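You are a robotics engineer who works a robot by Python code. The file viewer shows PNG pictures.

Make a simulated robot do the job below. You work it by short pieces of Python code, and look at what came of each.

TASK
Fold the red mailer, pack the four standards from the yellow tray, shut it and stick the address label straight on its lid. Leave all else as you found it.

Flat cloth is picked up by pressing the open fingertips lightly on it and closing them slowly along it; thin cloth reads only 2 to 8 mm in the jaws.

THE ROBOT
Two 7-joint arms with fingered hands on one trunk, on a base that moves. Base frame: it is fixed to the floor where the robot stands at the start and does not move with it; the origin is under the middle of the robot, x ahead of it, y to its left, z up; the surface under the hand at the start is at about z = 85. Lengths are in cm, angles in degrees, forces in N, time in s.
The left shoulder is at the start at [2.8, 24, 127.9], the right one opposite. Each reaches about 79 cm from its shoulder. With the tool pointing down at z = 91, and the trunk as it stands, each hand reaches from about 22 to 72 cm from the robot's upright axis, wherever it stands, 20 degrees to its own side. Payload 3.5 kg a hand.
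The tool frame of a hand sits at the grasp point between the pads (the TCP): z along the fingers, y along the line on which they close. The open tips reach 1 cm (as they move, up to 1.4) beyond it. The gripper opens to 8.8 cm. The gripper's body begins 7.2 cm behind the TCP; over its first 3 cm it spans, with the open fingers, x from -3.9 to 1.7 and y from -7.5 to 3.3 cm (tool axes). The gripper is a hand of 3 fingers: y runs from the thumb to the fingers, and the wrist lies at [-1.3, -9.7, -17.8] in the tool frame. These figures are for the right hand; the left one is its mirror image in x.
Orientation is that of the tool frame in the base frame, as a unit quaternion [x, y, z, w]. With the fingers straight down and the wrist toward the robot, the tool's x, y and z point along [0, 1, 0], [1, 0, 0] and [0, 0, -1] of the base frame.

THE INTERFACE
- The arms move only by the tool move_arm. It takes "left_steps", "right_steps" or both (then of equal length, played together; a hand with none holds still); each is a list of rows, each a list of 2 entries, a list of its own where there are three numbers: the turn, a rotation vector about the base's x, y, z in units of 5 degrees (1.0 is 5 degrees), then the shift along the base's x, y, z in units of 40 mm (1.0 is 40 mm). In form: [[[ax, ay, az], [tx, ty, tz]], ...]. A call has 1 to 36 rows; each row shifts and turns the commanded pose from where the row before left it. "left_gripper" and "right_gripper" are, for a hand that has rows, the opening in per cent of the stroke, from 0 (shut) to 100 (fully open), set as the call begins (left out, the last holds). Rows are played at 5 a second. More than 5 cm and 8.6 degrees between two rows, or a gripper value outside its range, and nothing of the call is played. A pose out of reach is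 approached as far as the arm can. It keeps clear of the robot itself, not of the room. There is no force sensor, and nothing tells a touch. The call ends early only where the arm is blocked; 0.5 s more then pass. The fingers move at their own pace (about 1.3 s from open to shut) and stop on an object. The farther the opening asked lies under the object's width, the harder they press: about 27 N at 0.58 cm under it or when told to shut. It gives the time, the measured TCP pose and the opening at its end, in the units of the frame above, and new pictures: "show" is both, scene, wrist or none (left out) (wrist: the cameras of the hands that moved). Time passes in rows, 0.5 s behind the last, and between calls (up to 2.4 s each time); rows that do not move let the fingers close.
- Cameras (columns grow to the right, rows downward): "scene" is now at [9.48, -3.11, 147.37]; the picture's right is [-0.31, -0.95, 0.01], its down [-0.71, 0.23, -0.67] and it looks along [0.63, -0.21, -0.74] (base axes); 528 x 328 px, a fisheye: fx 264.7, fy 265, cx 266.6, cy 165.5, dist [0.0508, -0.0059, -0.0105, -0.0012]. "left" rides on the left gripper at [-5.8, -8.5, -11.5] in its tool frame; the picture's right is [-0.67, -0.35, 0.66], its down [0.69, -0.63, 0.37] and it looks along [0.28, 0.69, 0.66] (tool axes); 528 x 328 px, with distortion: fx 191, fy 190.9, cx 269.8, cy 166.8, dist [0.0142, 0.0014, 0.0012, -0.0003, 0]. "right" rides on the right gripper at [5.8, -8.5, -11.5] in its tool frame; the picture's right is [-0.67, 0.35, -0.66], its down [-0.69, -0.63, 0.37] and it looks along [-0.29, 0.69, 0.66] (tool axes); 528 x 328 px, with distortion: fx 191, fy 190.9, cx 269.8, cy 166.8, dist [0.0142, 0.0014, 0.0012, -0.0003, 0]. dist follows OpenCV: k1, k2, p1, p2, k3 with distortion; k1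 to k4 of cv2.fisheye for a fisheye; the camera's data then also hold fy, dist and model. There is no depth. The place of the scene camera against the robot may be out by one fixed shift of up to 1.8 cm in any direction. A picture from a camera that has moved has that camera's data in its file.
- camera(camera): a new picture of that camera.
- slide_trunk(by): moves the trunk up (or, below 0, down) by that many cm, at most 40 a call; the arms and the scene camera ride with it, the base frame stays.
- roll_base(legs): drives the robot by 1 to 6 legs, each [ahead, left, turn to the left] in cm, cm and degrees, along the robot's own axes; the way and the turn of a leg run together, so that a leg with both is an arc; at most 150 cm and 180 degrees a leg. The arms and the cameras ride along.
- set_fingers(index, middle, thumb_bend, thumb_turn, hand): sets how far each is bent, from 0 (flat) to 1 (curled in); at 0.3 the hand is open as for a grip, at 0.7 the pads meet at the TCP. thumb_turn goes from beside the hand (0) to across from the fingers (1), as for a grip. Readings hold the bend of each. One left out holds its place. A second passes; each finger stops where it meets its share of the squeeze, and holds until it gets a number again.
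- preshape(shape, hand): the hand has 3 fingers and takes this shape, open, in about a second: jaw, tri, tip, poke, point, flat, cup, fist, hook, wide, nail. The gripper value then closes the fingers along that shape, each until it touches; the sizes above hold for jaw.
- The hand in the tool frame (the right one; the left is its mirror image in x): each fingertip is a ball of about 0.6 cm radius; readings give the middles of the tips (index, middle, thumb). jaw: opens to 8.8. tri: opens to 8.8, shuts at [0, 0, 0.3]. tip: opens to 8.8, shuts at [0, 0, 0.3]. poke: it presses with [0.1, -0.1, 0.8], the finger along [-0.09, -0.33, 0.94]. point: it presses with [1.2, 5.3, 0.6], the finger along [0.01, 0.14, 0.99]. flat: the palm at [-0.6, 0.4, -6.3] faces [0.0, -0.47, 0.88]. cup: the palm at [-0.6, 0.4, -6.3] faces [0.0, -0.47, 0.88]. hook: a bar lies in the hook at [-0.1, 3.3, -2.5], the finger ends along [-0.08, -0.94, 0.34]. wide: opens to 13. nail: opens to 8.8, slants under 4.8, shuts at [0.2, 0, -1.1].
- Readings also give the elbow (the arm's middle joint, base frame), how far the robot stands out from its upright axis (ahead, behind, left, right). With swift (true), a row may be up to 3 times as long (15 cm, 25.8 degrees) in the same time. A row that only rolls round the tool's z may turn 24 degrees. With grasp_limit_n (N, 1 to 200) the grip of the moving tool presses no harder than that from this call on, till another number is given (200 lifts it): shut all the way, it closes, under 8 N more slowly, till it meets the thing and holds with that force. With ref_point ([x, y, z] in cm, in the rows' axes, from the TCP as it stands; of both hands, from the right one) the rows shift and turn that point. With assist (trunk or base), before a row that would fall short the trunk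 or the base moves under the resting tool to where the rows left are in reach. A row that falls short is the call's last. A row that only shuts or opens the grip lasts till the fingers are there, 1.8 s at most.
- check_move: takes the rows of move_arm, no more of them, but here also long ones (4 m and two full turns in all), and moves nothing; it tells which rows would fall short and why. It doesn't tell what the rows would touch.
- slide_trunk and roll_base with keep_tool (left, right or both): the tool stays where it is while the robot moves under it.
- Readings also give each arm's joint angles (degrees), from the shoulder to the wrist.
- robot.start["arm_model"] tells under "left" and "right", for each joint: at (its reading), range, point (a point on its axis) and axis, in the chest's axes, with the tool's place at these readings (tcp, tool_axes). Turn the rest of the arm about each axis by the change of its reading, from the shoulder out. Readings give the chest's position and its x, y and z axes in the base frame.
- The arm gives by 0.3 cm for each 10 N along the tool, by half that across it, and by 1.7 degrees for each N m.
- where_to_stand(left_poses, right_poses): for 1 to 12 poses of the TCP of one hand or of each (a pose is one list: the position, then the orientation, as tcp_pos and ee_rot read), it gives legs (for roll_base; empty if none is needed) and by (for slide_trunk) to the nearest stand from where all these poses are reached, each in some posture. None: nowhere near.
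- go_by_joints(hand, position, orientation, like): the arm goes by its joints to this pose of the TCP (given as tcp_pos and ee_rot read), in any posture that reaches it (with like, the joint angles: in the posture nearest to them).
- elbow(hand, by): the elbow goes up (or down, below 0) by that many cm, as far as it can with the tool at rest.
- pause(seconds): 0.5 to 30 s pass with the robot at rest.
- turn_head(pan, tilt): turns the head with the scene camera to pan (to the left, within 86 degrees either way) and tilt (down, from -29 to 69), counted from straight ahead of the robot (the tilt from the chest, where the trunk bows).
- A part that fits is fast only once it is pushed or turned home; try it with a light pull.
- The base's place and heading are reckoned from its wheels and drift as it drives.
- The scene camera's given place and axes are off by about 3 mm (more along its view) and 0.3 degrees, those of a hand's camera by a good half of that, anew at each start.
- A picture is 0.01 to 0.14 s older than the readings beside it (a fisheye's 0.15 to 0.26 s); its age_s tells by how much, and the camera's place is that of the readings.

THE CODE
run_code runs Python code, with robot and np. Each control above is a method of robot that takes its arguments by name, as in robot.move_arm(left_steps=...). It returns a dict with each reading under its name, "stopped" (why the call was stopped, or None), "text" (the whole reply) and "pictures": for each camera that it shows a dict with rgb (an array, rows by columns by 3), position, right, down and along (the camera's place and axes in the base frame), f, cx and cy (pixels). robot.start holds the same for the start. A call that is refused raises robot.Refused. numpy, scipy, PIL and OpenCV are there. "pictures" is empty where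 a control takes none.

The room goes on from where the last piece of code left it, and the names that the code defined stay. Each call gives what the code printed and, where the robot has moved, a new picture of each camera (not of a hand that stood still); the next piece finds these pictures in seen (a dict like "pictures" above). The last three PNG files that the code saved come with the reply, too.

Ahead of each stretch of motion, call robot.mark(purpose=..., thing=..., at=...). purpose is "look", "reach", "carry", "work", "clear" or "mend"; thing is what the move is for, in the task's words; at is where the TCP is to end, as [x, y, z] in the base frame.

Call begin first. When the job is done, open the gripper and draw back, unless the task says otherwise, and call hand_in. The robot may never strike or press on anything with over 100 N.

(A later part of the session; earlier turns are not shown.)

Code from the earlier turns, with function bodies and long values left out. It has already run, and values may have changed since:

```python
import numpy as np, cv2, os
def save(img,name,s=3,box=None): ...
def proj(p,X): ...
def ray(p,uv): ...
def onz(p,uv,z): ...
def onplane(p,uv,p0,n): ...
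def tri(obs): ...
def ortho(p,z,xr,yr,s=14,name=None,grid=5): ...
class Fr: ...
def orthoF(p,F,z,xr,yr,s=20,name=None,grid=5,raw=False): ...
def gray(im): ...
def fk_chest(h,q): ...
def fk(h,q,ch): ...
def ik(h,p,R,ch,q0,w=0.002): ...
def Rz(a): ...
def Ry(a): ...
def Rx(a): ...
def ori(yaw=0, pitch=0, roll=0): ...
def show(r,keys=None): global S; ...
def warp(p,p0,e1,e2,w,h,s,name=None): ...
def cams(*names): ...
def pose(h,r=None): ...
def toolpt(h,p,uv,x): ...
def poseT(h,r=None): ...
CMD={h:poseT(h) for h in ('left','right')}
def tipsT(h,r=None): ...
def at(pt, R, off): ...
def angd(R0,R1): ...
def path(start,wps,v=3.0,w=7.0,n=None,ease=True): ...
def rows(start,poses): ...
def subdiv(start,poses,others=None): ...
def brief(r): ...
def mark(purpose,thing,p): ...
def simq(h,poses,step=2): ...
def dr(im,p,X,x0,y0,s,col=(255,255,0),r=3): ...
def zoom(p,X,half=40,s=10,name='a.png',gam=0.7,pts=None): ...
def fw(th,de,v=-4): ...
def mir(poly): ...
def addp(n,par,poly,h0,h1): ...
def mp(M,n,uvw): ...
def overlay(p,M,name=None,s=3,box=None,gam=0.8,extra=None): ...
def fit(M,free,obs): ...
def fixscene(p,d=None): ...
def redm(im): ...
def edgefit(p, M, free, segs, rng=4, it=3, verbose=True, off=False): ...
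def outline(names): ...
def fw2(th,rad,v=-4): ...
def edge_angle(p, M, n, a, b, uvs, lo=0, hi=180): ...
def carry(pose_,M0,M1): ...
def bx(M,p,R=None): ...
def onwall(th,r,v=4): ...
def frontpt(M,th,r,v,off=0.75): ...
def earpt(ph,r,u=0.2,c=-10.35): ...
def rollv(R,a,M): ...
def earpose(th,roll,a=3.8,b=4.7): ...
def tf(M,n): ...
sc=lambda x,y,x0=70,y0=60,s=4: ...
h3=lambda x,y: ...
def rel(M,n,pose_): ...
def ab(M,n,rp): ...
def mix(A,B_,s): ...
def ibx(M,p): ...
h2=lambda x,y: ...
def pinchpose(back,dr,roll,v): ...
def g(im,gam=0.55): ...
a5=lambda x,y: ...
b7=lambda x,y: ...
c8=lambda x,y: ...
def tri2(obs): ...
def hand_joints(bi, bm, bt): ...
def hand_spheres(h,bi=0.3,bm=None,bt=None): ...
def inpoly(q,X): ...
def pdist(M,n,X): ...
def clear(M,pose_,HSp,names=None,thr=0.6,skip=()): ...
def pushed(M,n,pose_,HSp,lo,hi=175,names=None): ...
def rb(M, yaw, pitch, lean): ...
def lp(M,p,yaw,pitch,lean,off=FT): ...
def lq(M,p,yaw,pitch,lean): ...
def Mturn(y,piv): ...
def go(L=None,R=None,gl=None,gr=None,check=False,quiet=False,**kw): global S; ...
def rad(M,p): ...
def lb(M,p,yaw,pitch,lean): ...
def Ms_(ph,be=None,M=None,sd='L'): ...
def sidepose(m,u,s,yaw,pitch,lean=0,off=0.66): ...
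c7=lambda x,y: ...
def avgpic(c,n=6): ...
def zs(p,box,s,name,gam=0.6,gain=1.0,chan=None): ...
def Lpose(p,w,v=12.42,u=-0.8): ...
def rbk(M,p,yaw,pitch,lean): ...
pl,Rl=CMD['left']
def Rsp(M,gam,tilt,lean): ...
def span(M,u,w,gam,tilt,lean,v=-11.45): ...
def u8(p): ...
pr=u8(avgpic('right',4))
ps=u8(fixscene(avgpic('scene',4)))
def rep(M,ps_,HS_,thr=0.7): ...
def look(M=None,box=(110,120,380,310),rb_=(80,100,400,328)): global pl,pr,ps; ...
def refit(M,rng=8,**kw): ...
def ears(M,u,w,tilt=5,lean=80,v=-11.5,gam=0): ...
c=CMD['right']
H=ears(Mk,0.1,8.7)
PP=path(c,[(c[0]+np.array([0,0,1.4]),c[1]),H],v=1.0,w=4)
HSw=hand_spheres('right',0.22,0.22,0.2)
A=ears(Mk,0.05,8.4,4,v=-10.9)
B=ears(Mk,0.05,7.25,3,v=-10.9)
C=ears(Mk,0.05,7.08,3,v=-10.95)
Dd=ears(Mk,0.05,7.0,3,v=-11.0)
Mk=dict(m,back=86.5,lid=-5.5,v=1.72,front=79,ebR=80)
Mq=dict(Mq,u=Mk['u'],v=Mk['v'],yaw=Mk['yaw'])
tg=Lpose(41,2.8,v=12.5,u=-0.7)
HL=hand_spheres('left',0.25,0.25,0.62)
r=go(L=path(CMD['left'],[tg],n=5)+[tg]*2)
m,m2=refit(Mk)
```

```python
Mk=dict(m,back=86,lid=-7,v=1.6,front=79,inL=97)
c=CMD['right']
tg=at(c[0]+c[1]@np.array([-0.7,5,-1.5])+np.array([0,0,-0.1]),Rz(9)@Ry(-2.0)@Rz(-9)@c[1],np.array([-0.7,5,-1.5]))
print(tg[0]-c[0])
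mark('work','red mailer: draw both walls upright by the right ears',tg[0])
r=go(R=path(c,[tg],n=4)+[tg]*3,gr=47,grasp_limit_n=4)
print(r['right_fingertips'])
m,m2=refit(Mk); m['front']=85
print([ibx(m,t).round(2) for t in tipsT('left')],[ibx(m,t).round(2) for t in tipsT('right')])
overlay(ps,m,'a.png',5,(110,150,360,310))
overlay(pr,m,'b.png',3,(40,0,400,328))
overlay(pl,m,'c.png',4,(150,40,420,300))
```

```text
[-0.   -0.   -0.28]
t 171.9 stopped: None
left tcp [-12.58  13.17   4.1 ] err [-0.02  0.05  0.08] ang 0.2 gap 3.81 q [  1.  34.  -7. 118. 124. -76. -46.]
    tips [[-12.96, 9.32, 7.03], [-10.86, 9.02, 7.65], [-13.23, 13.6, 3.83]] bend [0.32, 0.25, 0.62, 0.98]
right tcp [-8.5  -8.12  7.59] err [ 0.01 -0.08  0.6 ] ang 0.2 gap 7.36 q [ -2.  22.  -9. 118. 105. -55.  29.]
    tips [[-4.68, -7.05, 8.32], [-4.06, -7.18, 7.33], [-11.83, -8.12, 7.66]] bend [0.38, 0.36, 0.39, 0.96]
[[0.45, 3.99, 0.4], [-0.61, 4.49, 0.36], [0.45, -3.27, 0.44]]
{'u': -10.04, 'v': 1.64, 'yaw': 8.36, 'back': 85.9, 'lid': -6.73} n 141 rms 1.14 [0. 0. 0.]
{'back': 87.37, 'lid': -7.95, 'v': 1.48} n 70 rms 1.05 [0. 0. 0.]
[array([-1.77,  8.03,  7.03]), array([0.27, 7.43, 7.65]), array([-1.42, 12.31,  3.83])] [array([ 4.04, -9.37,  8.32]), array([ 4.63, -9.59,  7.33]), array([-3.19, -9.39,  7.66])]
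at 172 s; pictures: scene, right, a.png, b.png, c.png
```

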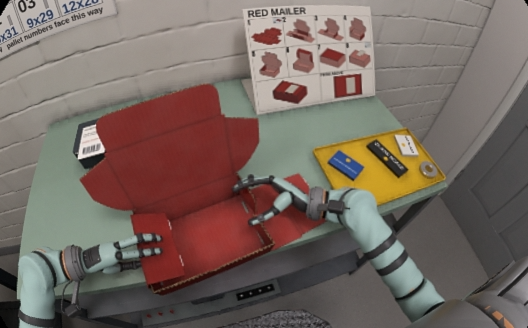

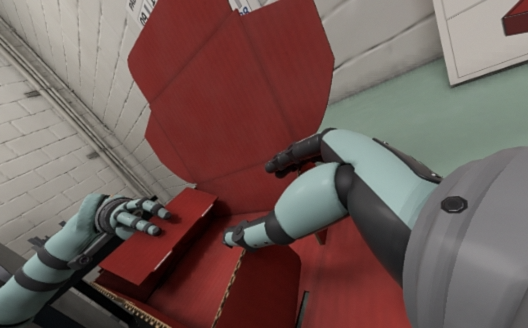

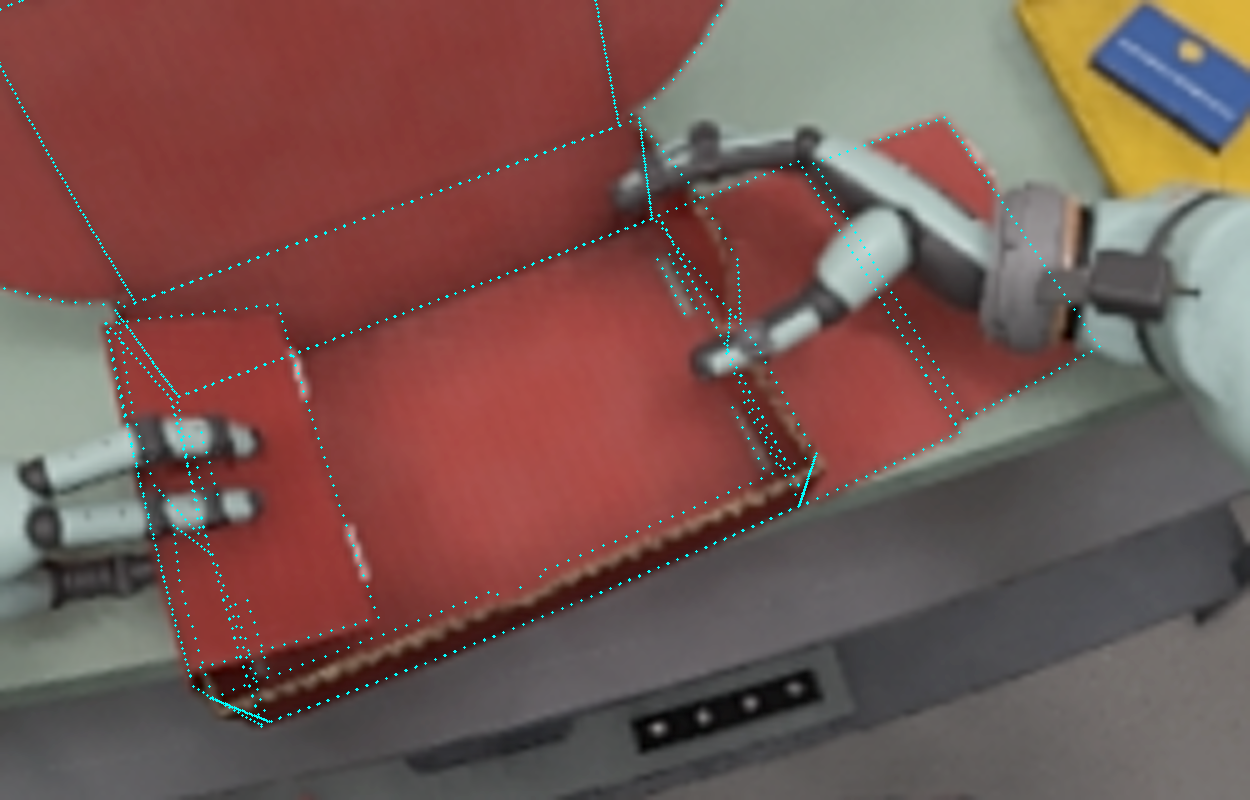

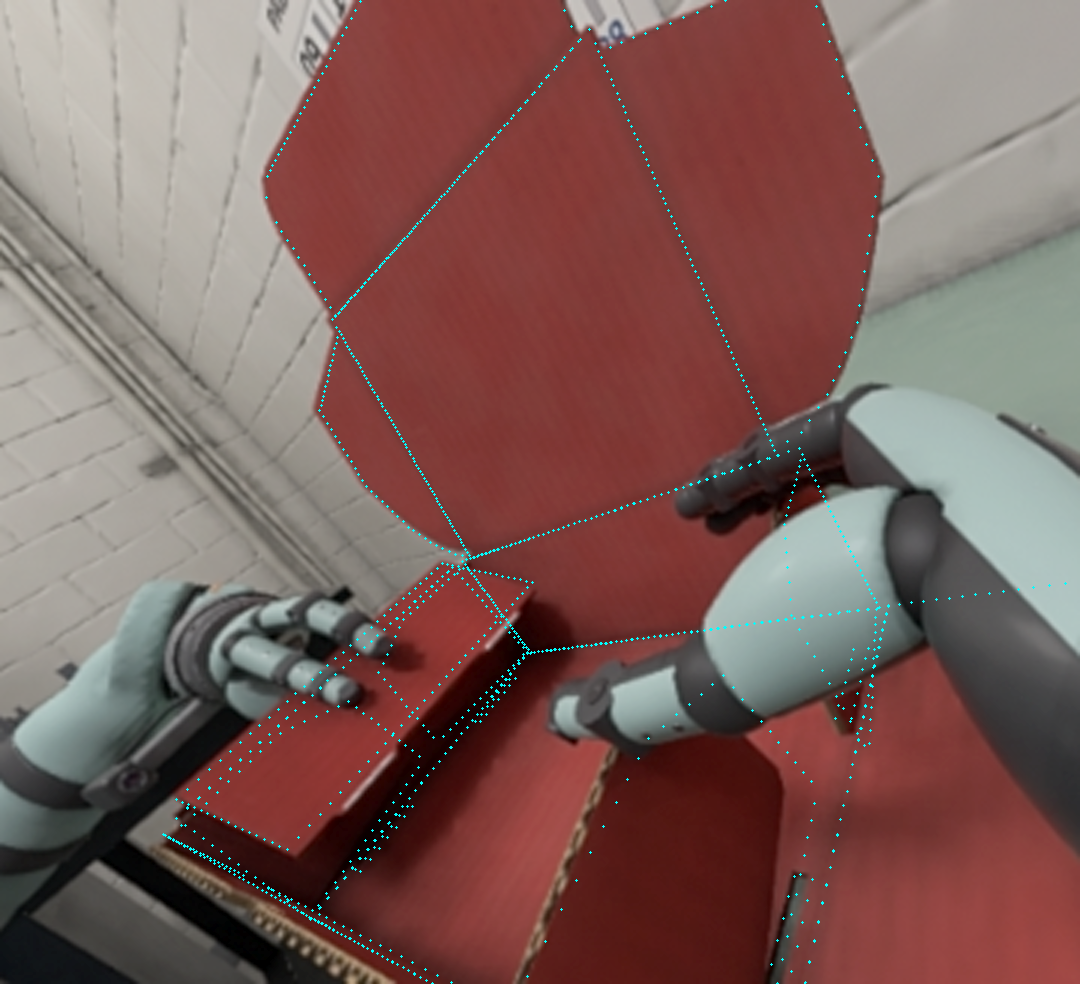

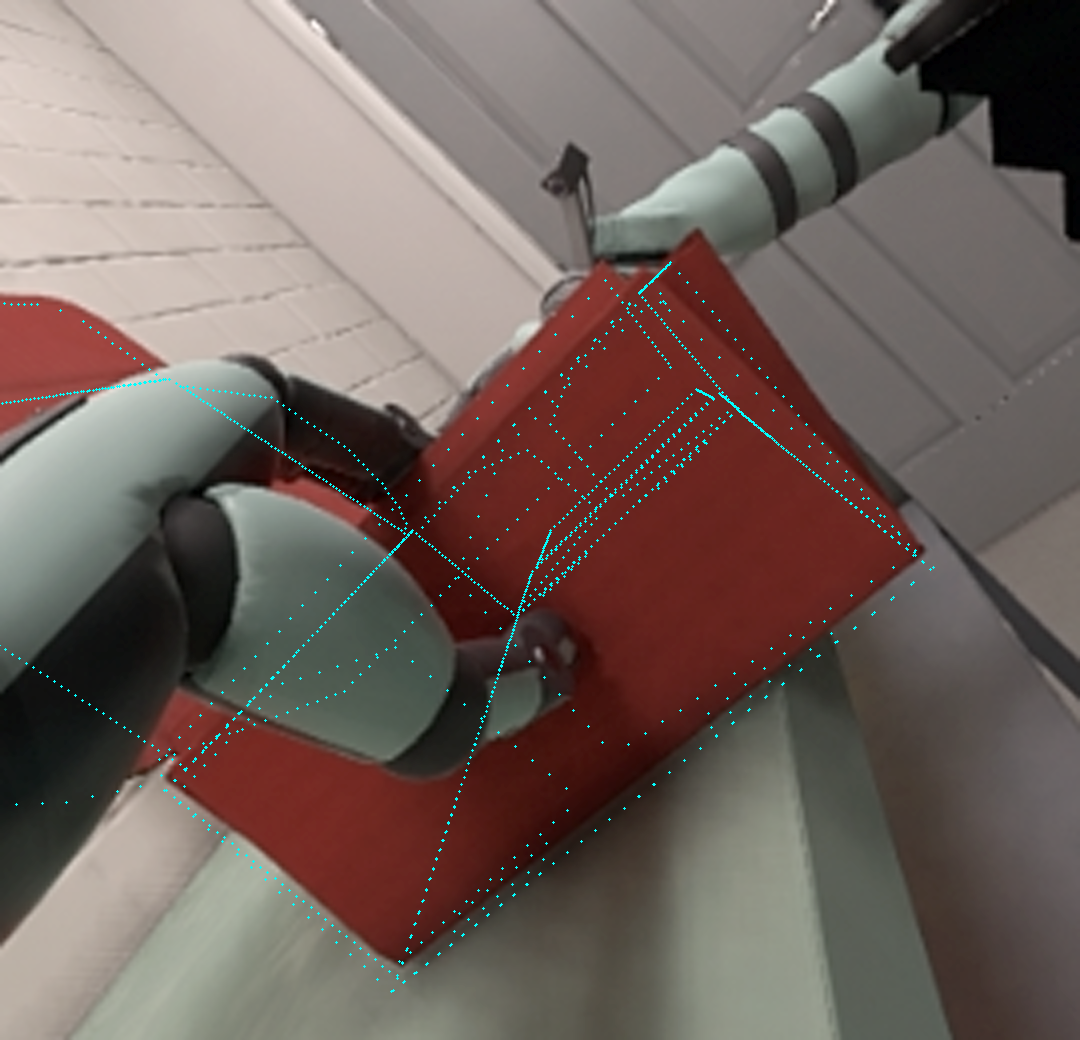

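```python
pl=u8(avgpic('left',8))
zs(pl,(280,80,400,200),9,'a.png',0.6,1.3)
zs(pl,(170,170,300,300),8,'b.png',0.6,1.3)
pr=u8(avgpic('right',8))
zs(pr,(70,220,190,328),9,'c.png',0.5,1.5)
```

```text
at 172 s; pictures: a.png, b.png, c.png
```

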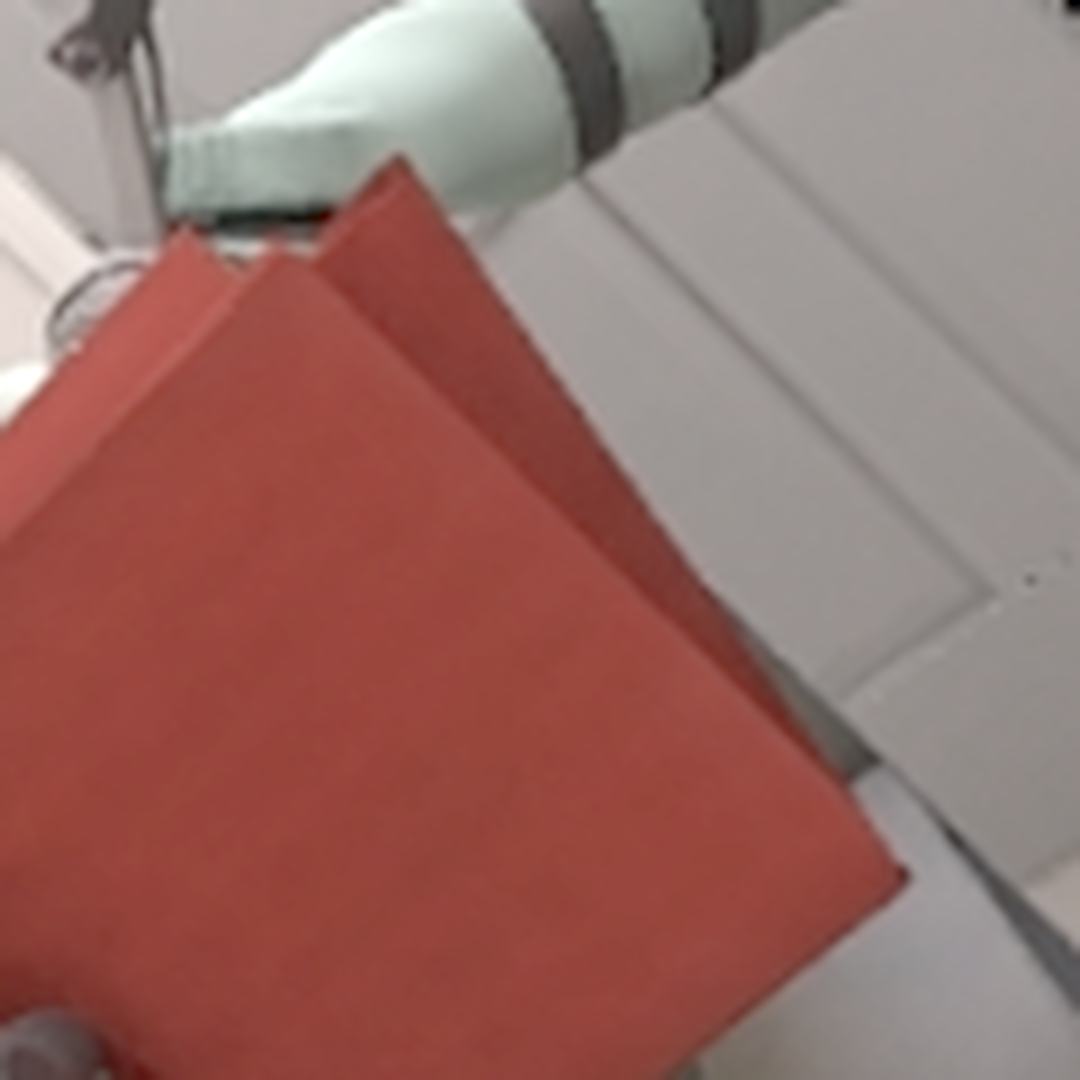

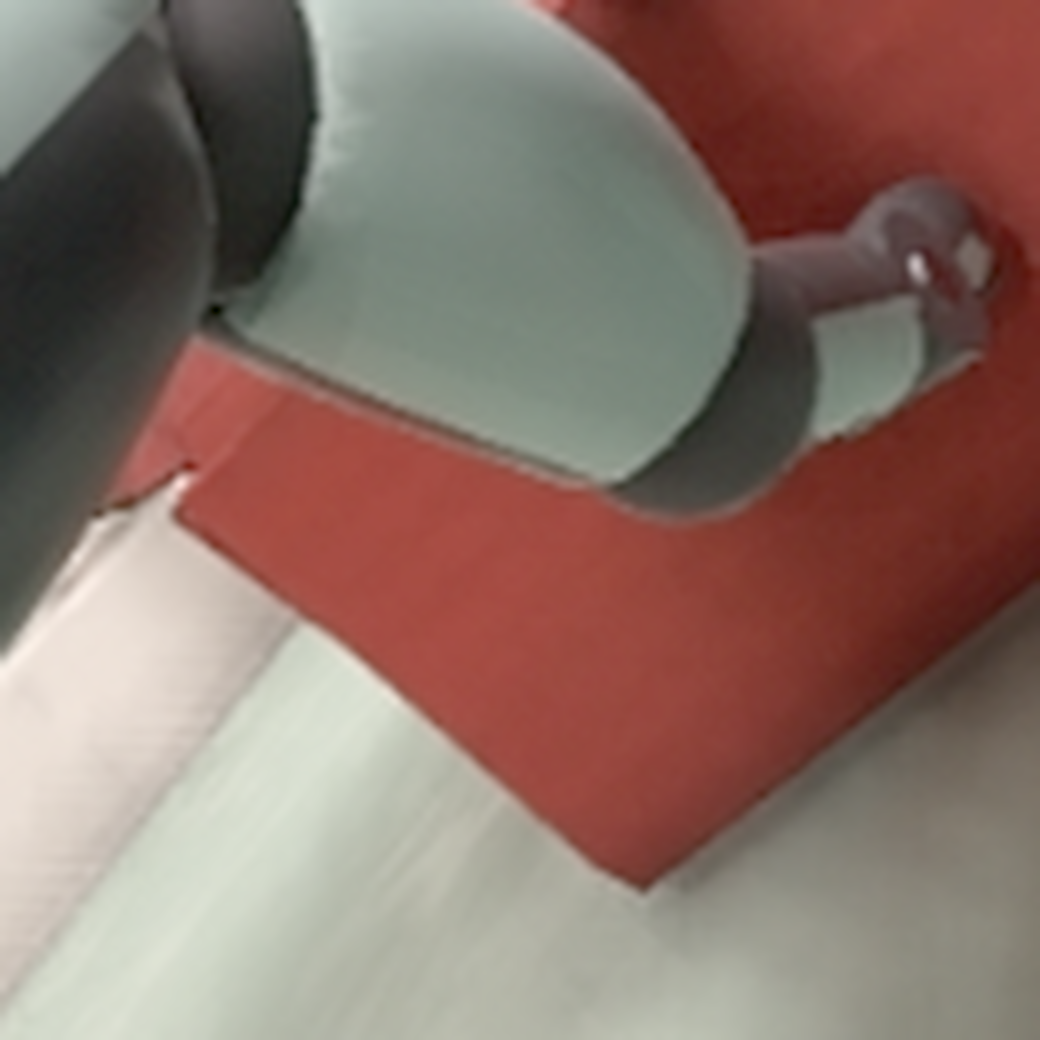

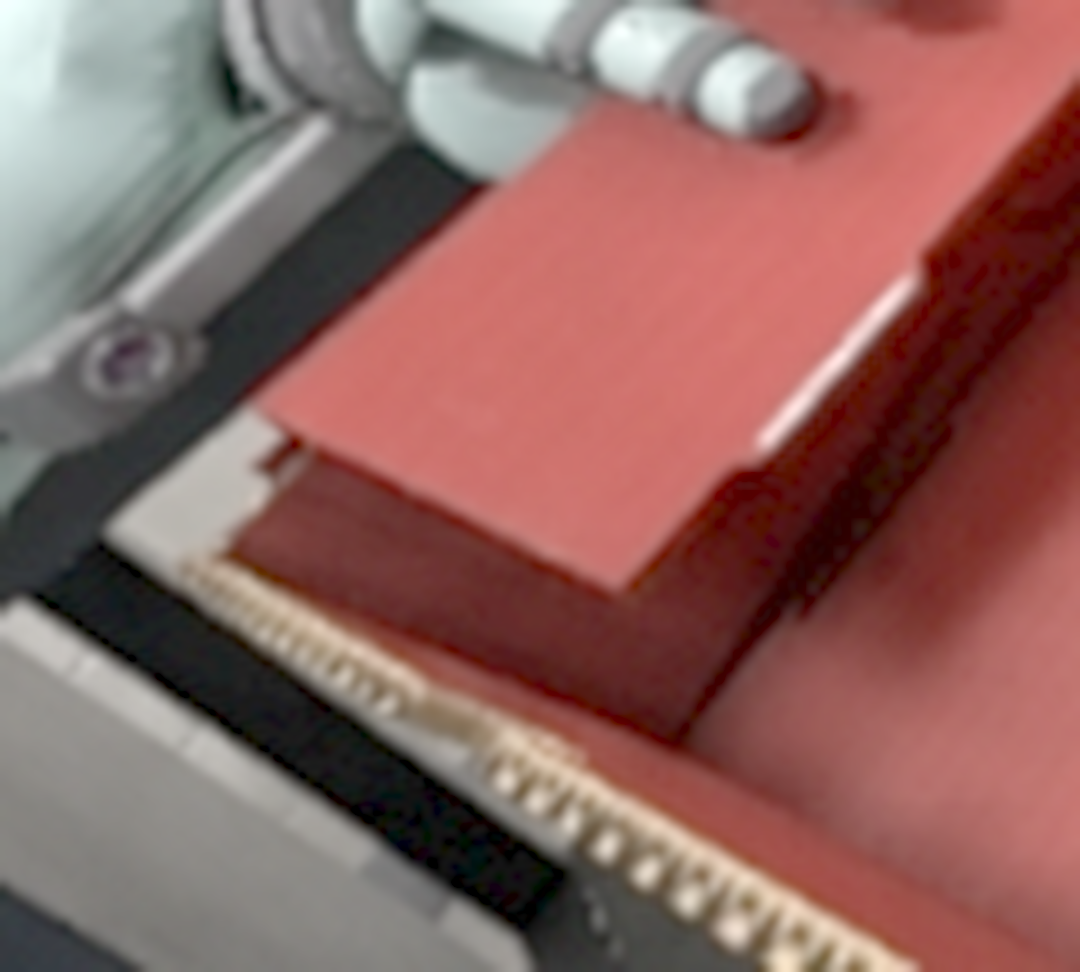

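```python
A_=lambda x,y:sc(x,y,280,80,9); B_=lambda x,y:sc(x,y,170,170,8); C_=lambda x,y:sc(x,y,70,220,9)
obs=[(pl,'sideL',(-7.55,18.75,-0.11),A_(280,245)),(pl,'spL',(-7.15,19.35,-0.11),A_(187,228)),(pl,'efL',(-14.35,11.3,-0.11),A_(402,153)),
(pl,'sideL',(-7.55,11.65,-0.11),A_(908,875)),(pl,'sideL',(7.55,18.75,-0.11),B_(172,515)),(pl,'sideL',(7.55,11.65,-0.11),B_(645,892)),
(pr,'inL',(-7.15,19.35,-0.11),C_(250,405)),(pr,'inL',(-6.85,26.3,-0.11),C_(622,592)),(pr,'front',(-14.6,11.3,0),C_(185,570))]
m=fit(dict(Mk,front=82,tx=1,w=0.2),['u','v','w','sideL','spL','inL','front','yaw'],obs)
m=fit(dict(Mk,front=82,tx=1,w=0.2),['v','w','sideL','spL','inL','front'],obs)
m=fit(dict(Mk,front=82,tx=1,w=0.2),['v','w','ty','sideL','spL','inL','front'],obs)
```

```text
{'u': -10.03, 'v': 1.05, 'w': 0.06, 'sideL': 86.06, 'spL': 27.48, 'inL': 92.07, 'front': 80.74, 'yaw': 8.68} res [-0.2  0.7 -0.   1.2 -0.2  3.5 -0.8 -1.   0.  -0.3 -2.1  0.3 -1.3  1.5 -0.8  0.9 -2.6  0.9]
{'v': 1.0, 'w': 0.06, 'sideL': 85.6, 'spL': 25.27, 'inL': 95.08, 'front': 80.36} res [-0.6  1.3 -0.5  1.7 -0.1  3.6 -1.3 -0.5  0.  -0.1 -2.1 -0.2 -1.   1.  -0.7  0.8 -2.5  1. ]
{'v': 0.99, 'w': 0.05, 'ty': 0.11, 'sideL': 85.56, 'spL': 24.97, 'inL': 95.44, 'front': 80.25} res [-0.8  1.4 -0.7  1.8 -0.2  3.6 -1.4 -0.6  0.2  0.1 -1.9 -0.1 -0.9  0.8 -0.7  0.7 -2.5  1. ]
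at 172 s; pictures: none, as the robot has not moved
```

```python
mark('mend','red mailer: free the left inner wall from the front ear',CMD['left'][0])
r=robot.set_fingers(index=0.22,middle=0.22,thumb_bend=0.6,hand='left'); S=r; brief(r)
print(r['left_fingertips'],r['right_fingertips'])
m,m2=refit(Mk); m['front']=85
print([ibx(m,t).round(2) for t in tipsT('left')],[ibx(m,t).round(2) for t in tipsT('right')])
overlay(ps,m,'a.png',5,(110,150,360,310))
overlay(pr,m,'b.png',3,(40,0,400,328))
overlay(pl,m,'c.png',4,(150,40,420,300))
```

```text
t 173.2 stopped: None
left tcp [-12.57  13.19   4.1 ] err [-0.01  0.08  0.08] ang 0.2 gap 4.78 q [  1.  34.  -7. 118. 124. -76. -46.]
    tips [[-12.93, 8.74, 8.26], [-10.86, 8.58, 8.04], [-13.25, 13.34, 3.95]] bend [0.21, 0.21, 0.65, 0.97]
right tcp [-8.51 -8.12  7.58] err [ 0.   -0.08  0.59] ang 0.3 gap 7.35 q [ -2.  22.  -9. 118. 105. -55.  29.]
    tips [[-4.69, -7.05, 8.32], [-4.07, -7.17, 7.34], [-11.84, -8.12, 7.64]] bend [0.38, 0.36, 0.39, 0.96]
[[-1.05, 6.0, -0.31], [0.97, 6.23, 0.17], [-0.65, -0.29, -0.05]] [[0.45, 3.99, 0.4], [-0.61, 4.49, 0.36], [0.45, -3.27, 0.44]]
{'u': -10.05, 'v': 1.63, 'yaw': 8.35, 'back': 85.95, 'lid': -6.87} n 141 rms 1.16 [0. 0. 0.]
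{'back': 88.64, 'lid': -8.92, 'v': 1.3} n 67 rms 1.05 [0. 0. 0.]
[array([-1.81,  7.46,  8.26]), array([0.21, 7.  , 8.04]), array([-1.47, 12.06,  3.95])] [array([ 4.04, -9.36,  8.32]), array([ 4.64, -9.57,  7.34]), array([-3.19, -9.38,  7.64])]
at 173 s; pictures: scene, left, a.png, b.png, c.png
```

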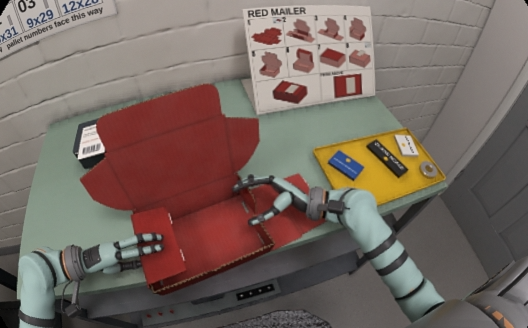

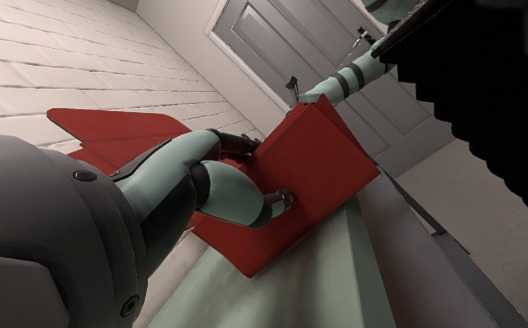

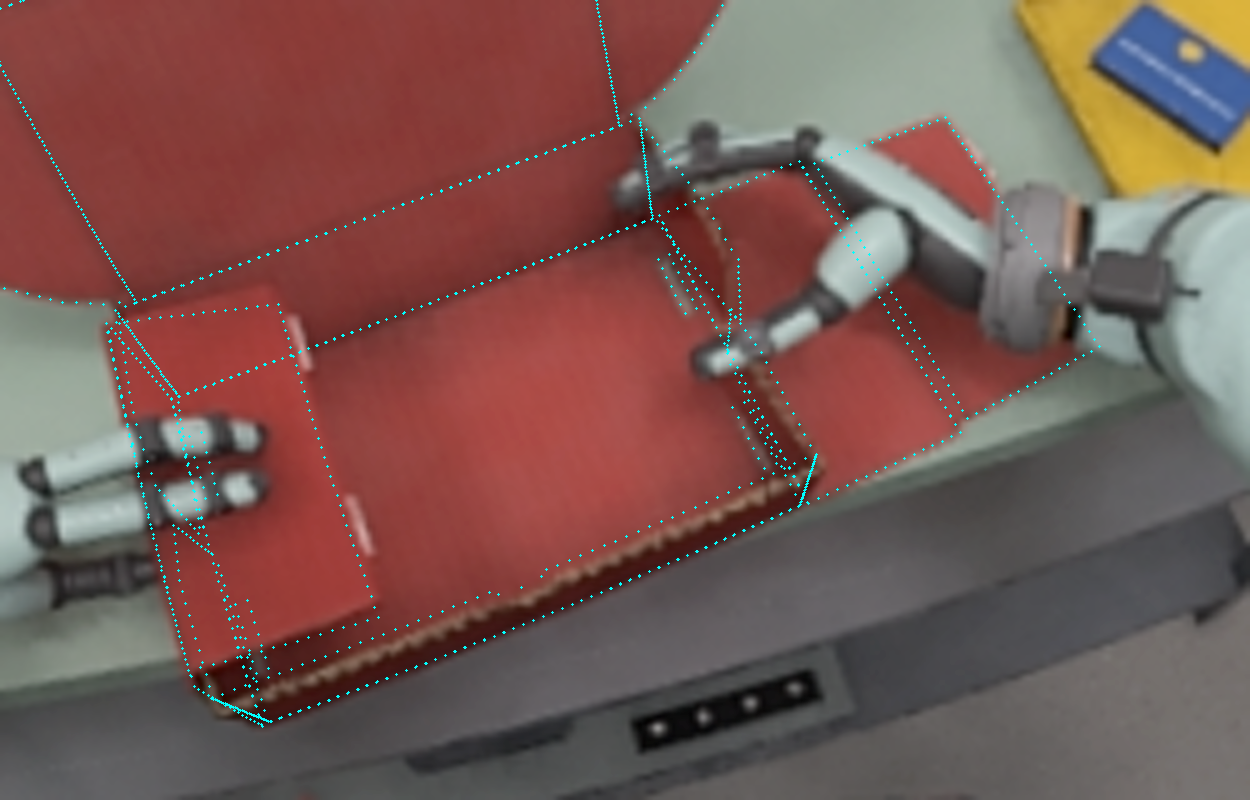

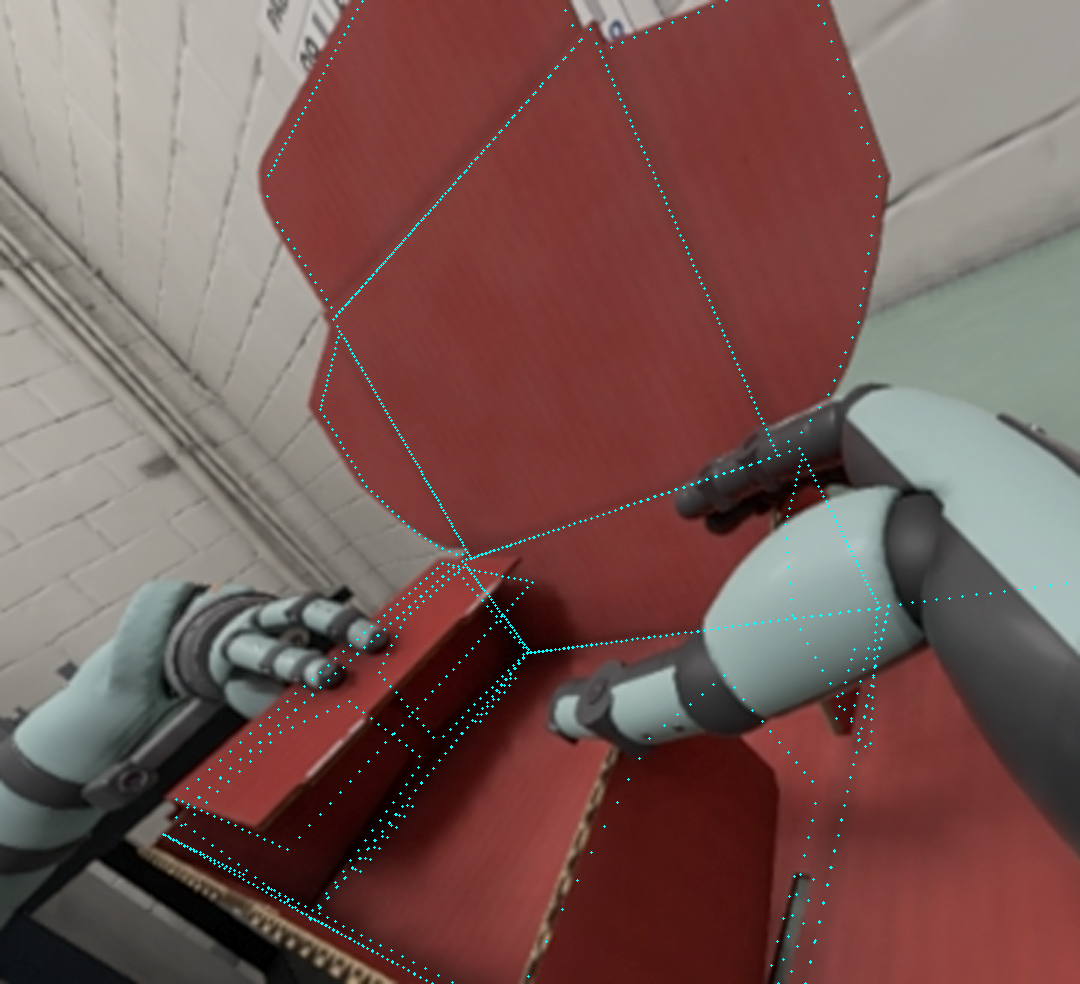

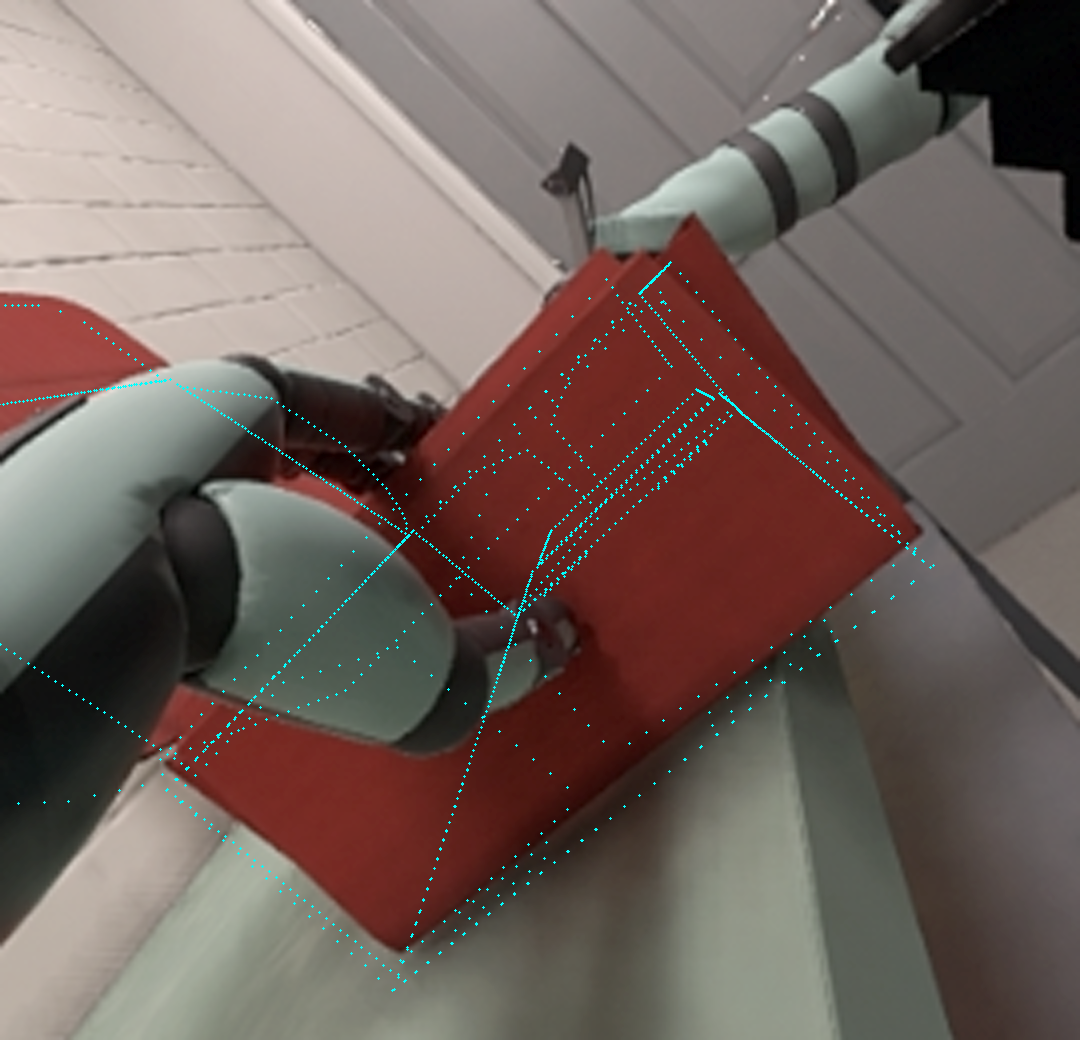

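```python
Mk=dict(m,back=87,lid=-7.5,v=1.55,front=82,inL=85)
FC=np.array([-0.75,5.05,-1.9])
def tiltR(c,deg,d=(0,0,0)): return at(c[0]+c[1]@FC+Rz(Mk['yaw'])@np.array(d,float),Rz(Mk['yaw'])@Ry(-deg)@Rz(-Mk['yaw'])@c[1],FC)
c0=CMD['right']; up=tiltR(c0,-13,(-0.2,0,0.1))
mark('mend','red mailer: set the thumb on the front ear again',up[0])
r=go(R=path(c0,[up],n=4),quiet=True); print([ibx(Mk,t).round(2) for t in tipsT('right')])
r=robot.set_fingers(thumb_bend=0.15,hand='right'); S=r; brief(r); print(r['right_fingertips'])
m,m2=refit(Mk); m['front']=80
print([ibx(m,t).round(2) for t in tipsT('left')],[ibx(m,t).round(2) for t in tipsT('right')])
overlay(ps,m,'a.png',5,(110,150,360,310))
overlay(pr,m,'b.png',3,(40,0,400,328))
```

```text
[array([ 3.95, -9.26,  8.43]), array([ 4.11, -9.53,  7.31]), array([-3.61, -9.42,  8.98])]
t 175.8 stopped: None
left tcp [-12.57  13.09   4.22] err [-0.01 -0.03  0.2 ] ang 0.2 gap 5.28 q [  1.  34.  -7. 118. 124. -76. -47.]
    tips [[-13.02, 8.72, 8.23], [-10.89, 8.68, 8.07], [-13.26, 13.64, 3.69]] bend [0.22, 0.22, 0.62, 0.97]
right tcp [-8.69 -8.11  8.54] err [-0.1  -0.06  0.3 ] ang 0.5 gap 8.18 q [  0.  28. -11. 122.  97. -56.  53.]
    tips [[-4.81, -7.03, 8.38], [-4.61, -7.27, 7.38], [-14.28, -9.16, 8.98]] bend [0.38, 0.36, 0.27, 0.99]
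[[0.45, 3.99, 0.4], [-0.56, 4.28, 0.3], [-0.34, -5.69, -0.13]]
{'u': -10.36, 'v': 1.51, 'yaw': 9.65, 'back': 87.72, 'lid': -5.79} n 138 rms 1.41 [0. 0. 0.]
{'back': 87.39, 'lid': -5.25, 'v': 1.3} n 65 rms 0.71 [0. 0. 0.]
[array([-1.42,  7.56,  8.23]), array([0.68, 7.16, 8.07]), array([-0.83, 12.45,  3.69])] [array([ 4.04, -9.36,  8.38]), array([ 4.19, -9.63,  7.38]), array([-5.66, -9.87,  8.98])]
at 176 s; pictures: scene, right, left, a.png, b.png
```

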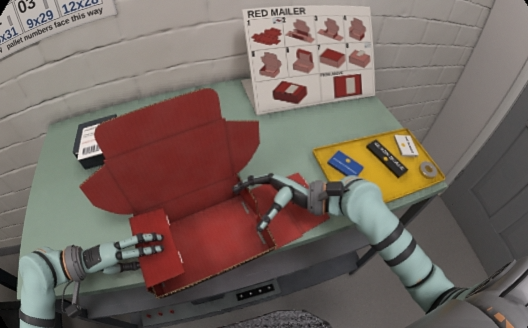

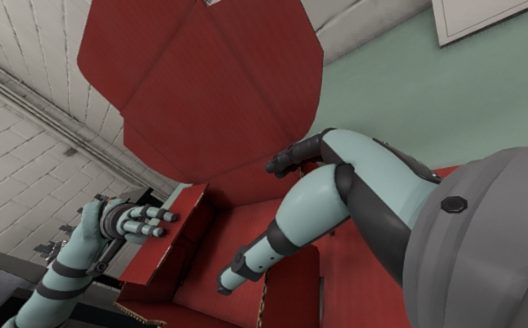

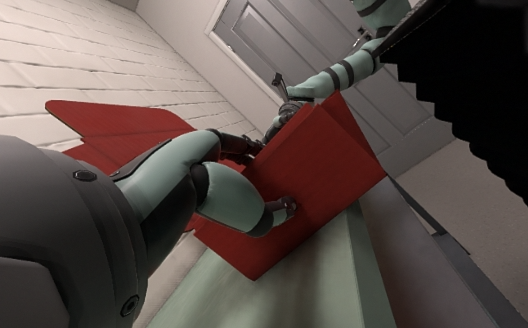

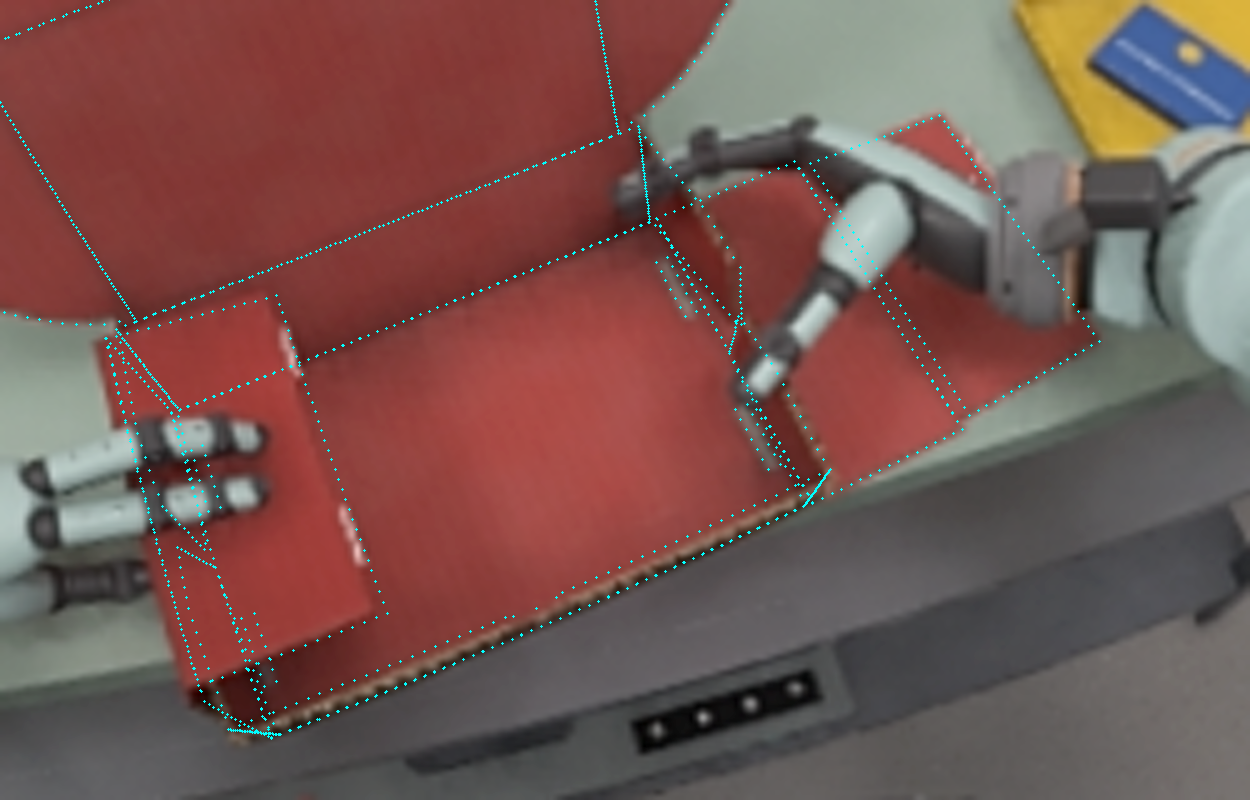

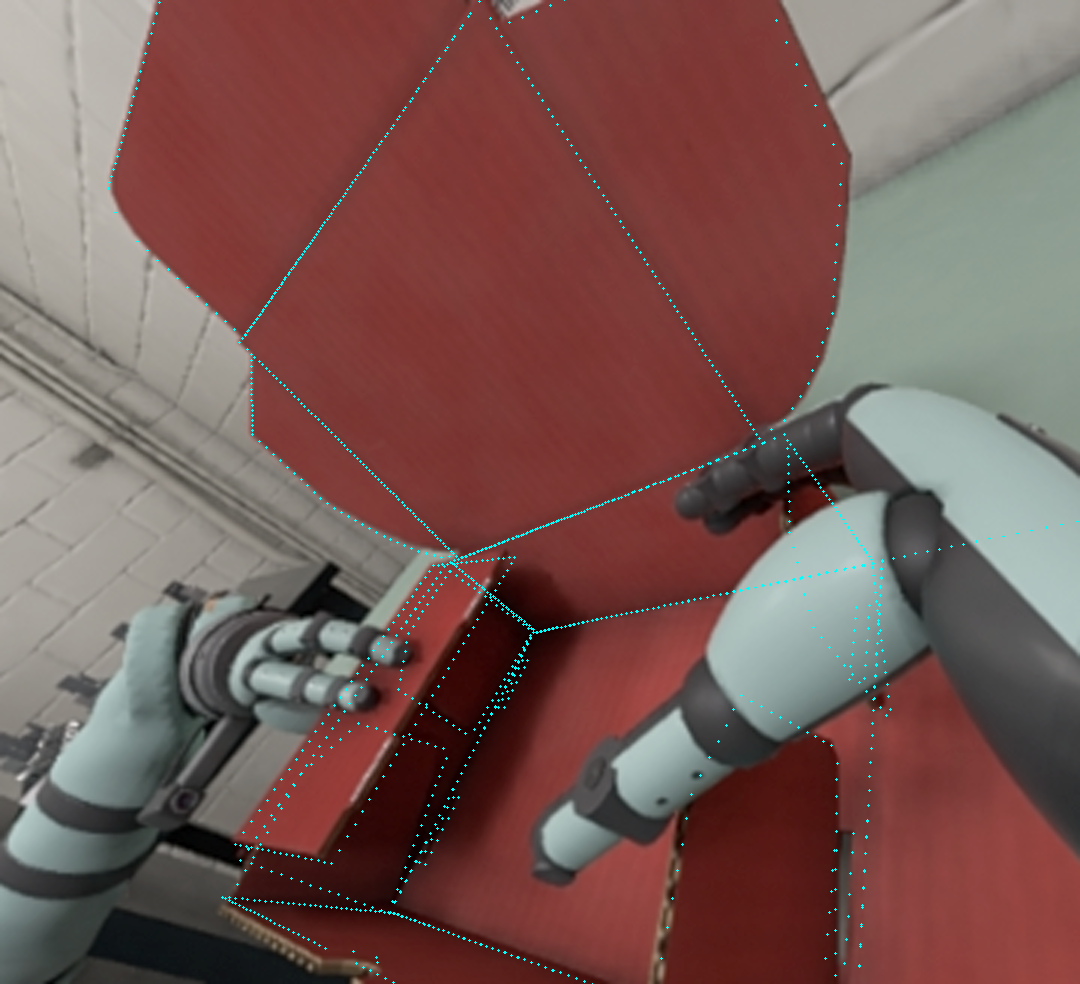

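```python
Mk=dict(m,back=87.5,lid=-5.5,v=1.45,front=78)
dn=tiltR(CMD['right'],10,(0,0,-0.1))
mark('work','red mailer: draw the front wall upright by its ear',dn[0])
r=go(R=path(CMD['right'],[dn],n=5)+[dn]); print(r['right_fingertips'],[ibx(Mk,t).round(2) for t in tipsT('right')])
m,m2=refit(Mk); m['front']=80
overlay(ps,m,'a.png',5,(110,150,360,310))
overlay(pr,m,'b.png',3,(40,0,400,328))
```

```text
t 177.4 stopped: None
left tcp [-12.57  13.14   4.25] err [-0.01  0.02  0.23] ang 0.2 gap 5.12 q [  1.  34.  -7. 118. 124. -76. -47.]
    tips [[-12.88, 8.83, 7.99], [-10.95, 8.62, 8.14], [-13.33, 13.66, 3.59]] bend [0.23, 0.22, 0.62, 0.96]
right tcp [-8.78 -8.3   7.71] err [-0.08 -0.23  0.44] ang 0.2 gap 8.45 q [ -2.  24. -10. 119. 103. -54.  34.]
    tips [[-4.93, -7.22, 8.23], [-4.4, -7.43, 7.3], [-14.61, -9.37, 7.73]] bend [0.38, 0.35, 0.13, 0.96]
[[0.45, 3.99, 0.4], [-0.53, 4.45, 0.27], [0.2, -5.92, -0.2]] [array([ 3.9 , -9.46,  8.23]), array([ 4.38, -9.75,  7.3 ]), array([-6.01, -9.96,  7.73])]
{'u': -10.36, 'v': 1.45, 'yaw': 9.74, 'back': 85.68, 'lid': -5.56} n 138 rms 1.11 [0. 0. 0.]
{'back': 85.91, 'lid': -5.57, 'v': 1.37} n 70 rms 1.09 [0. 0. 0.]
at 177 s; pictures: scene, right, a.png, b.png
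```

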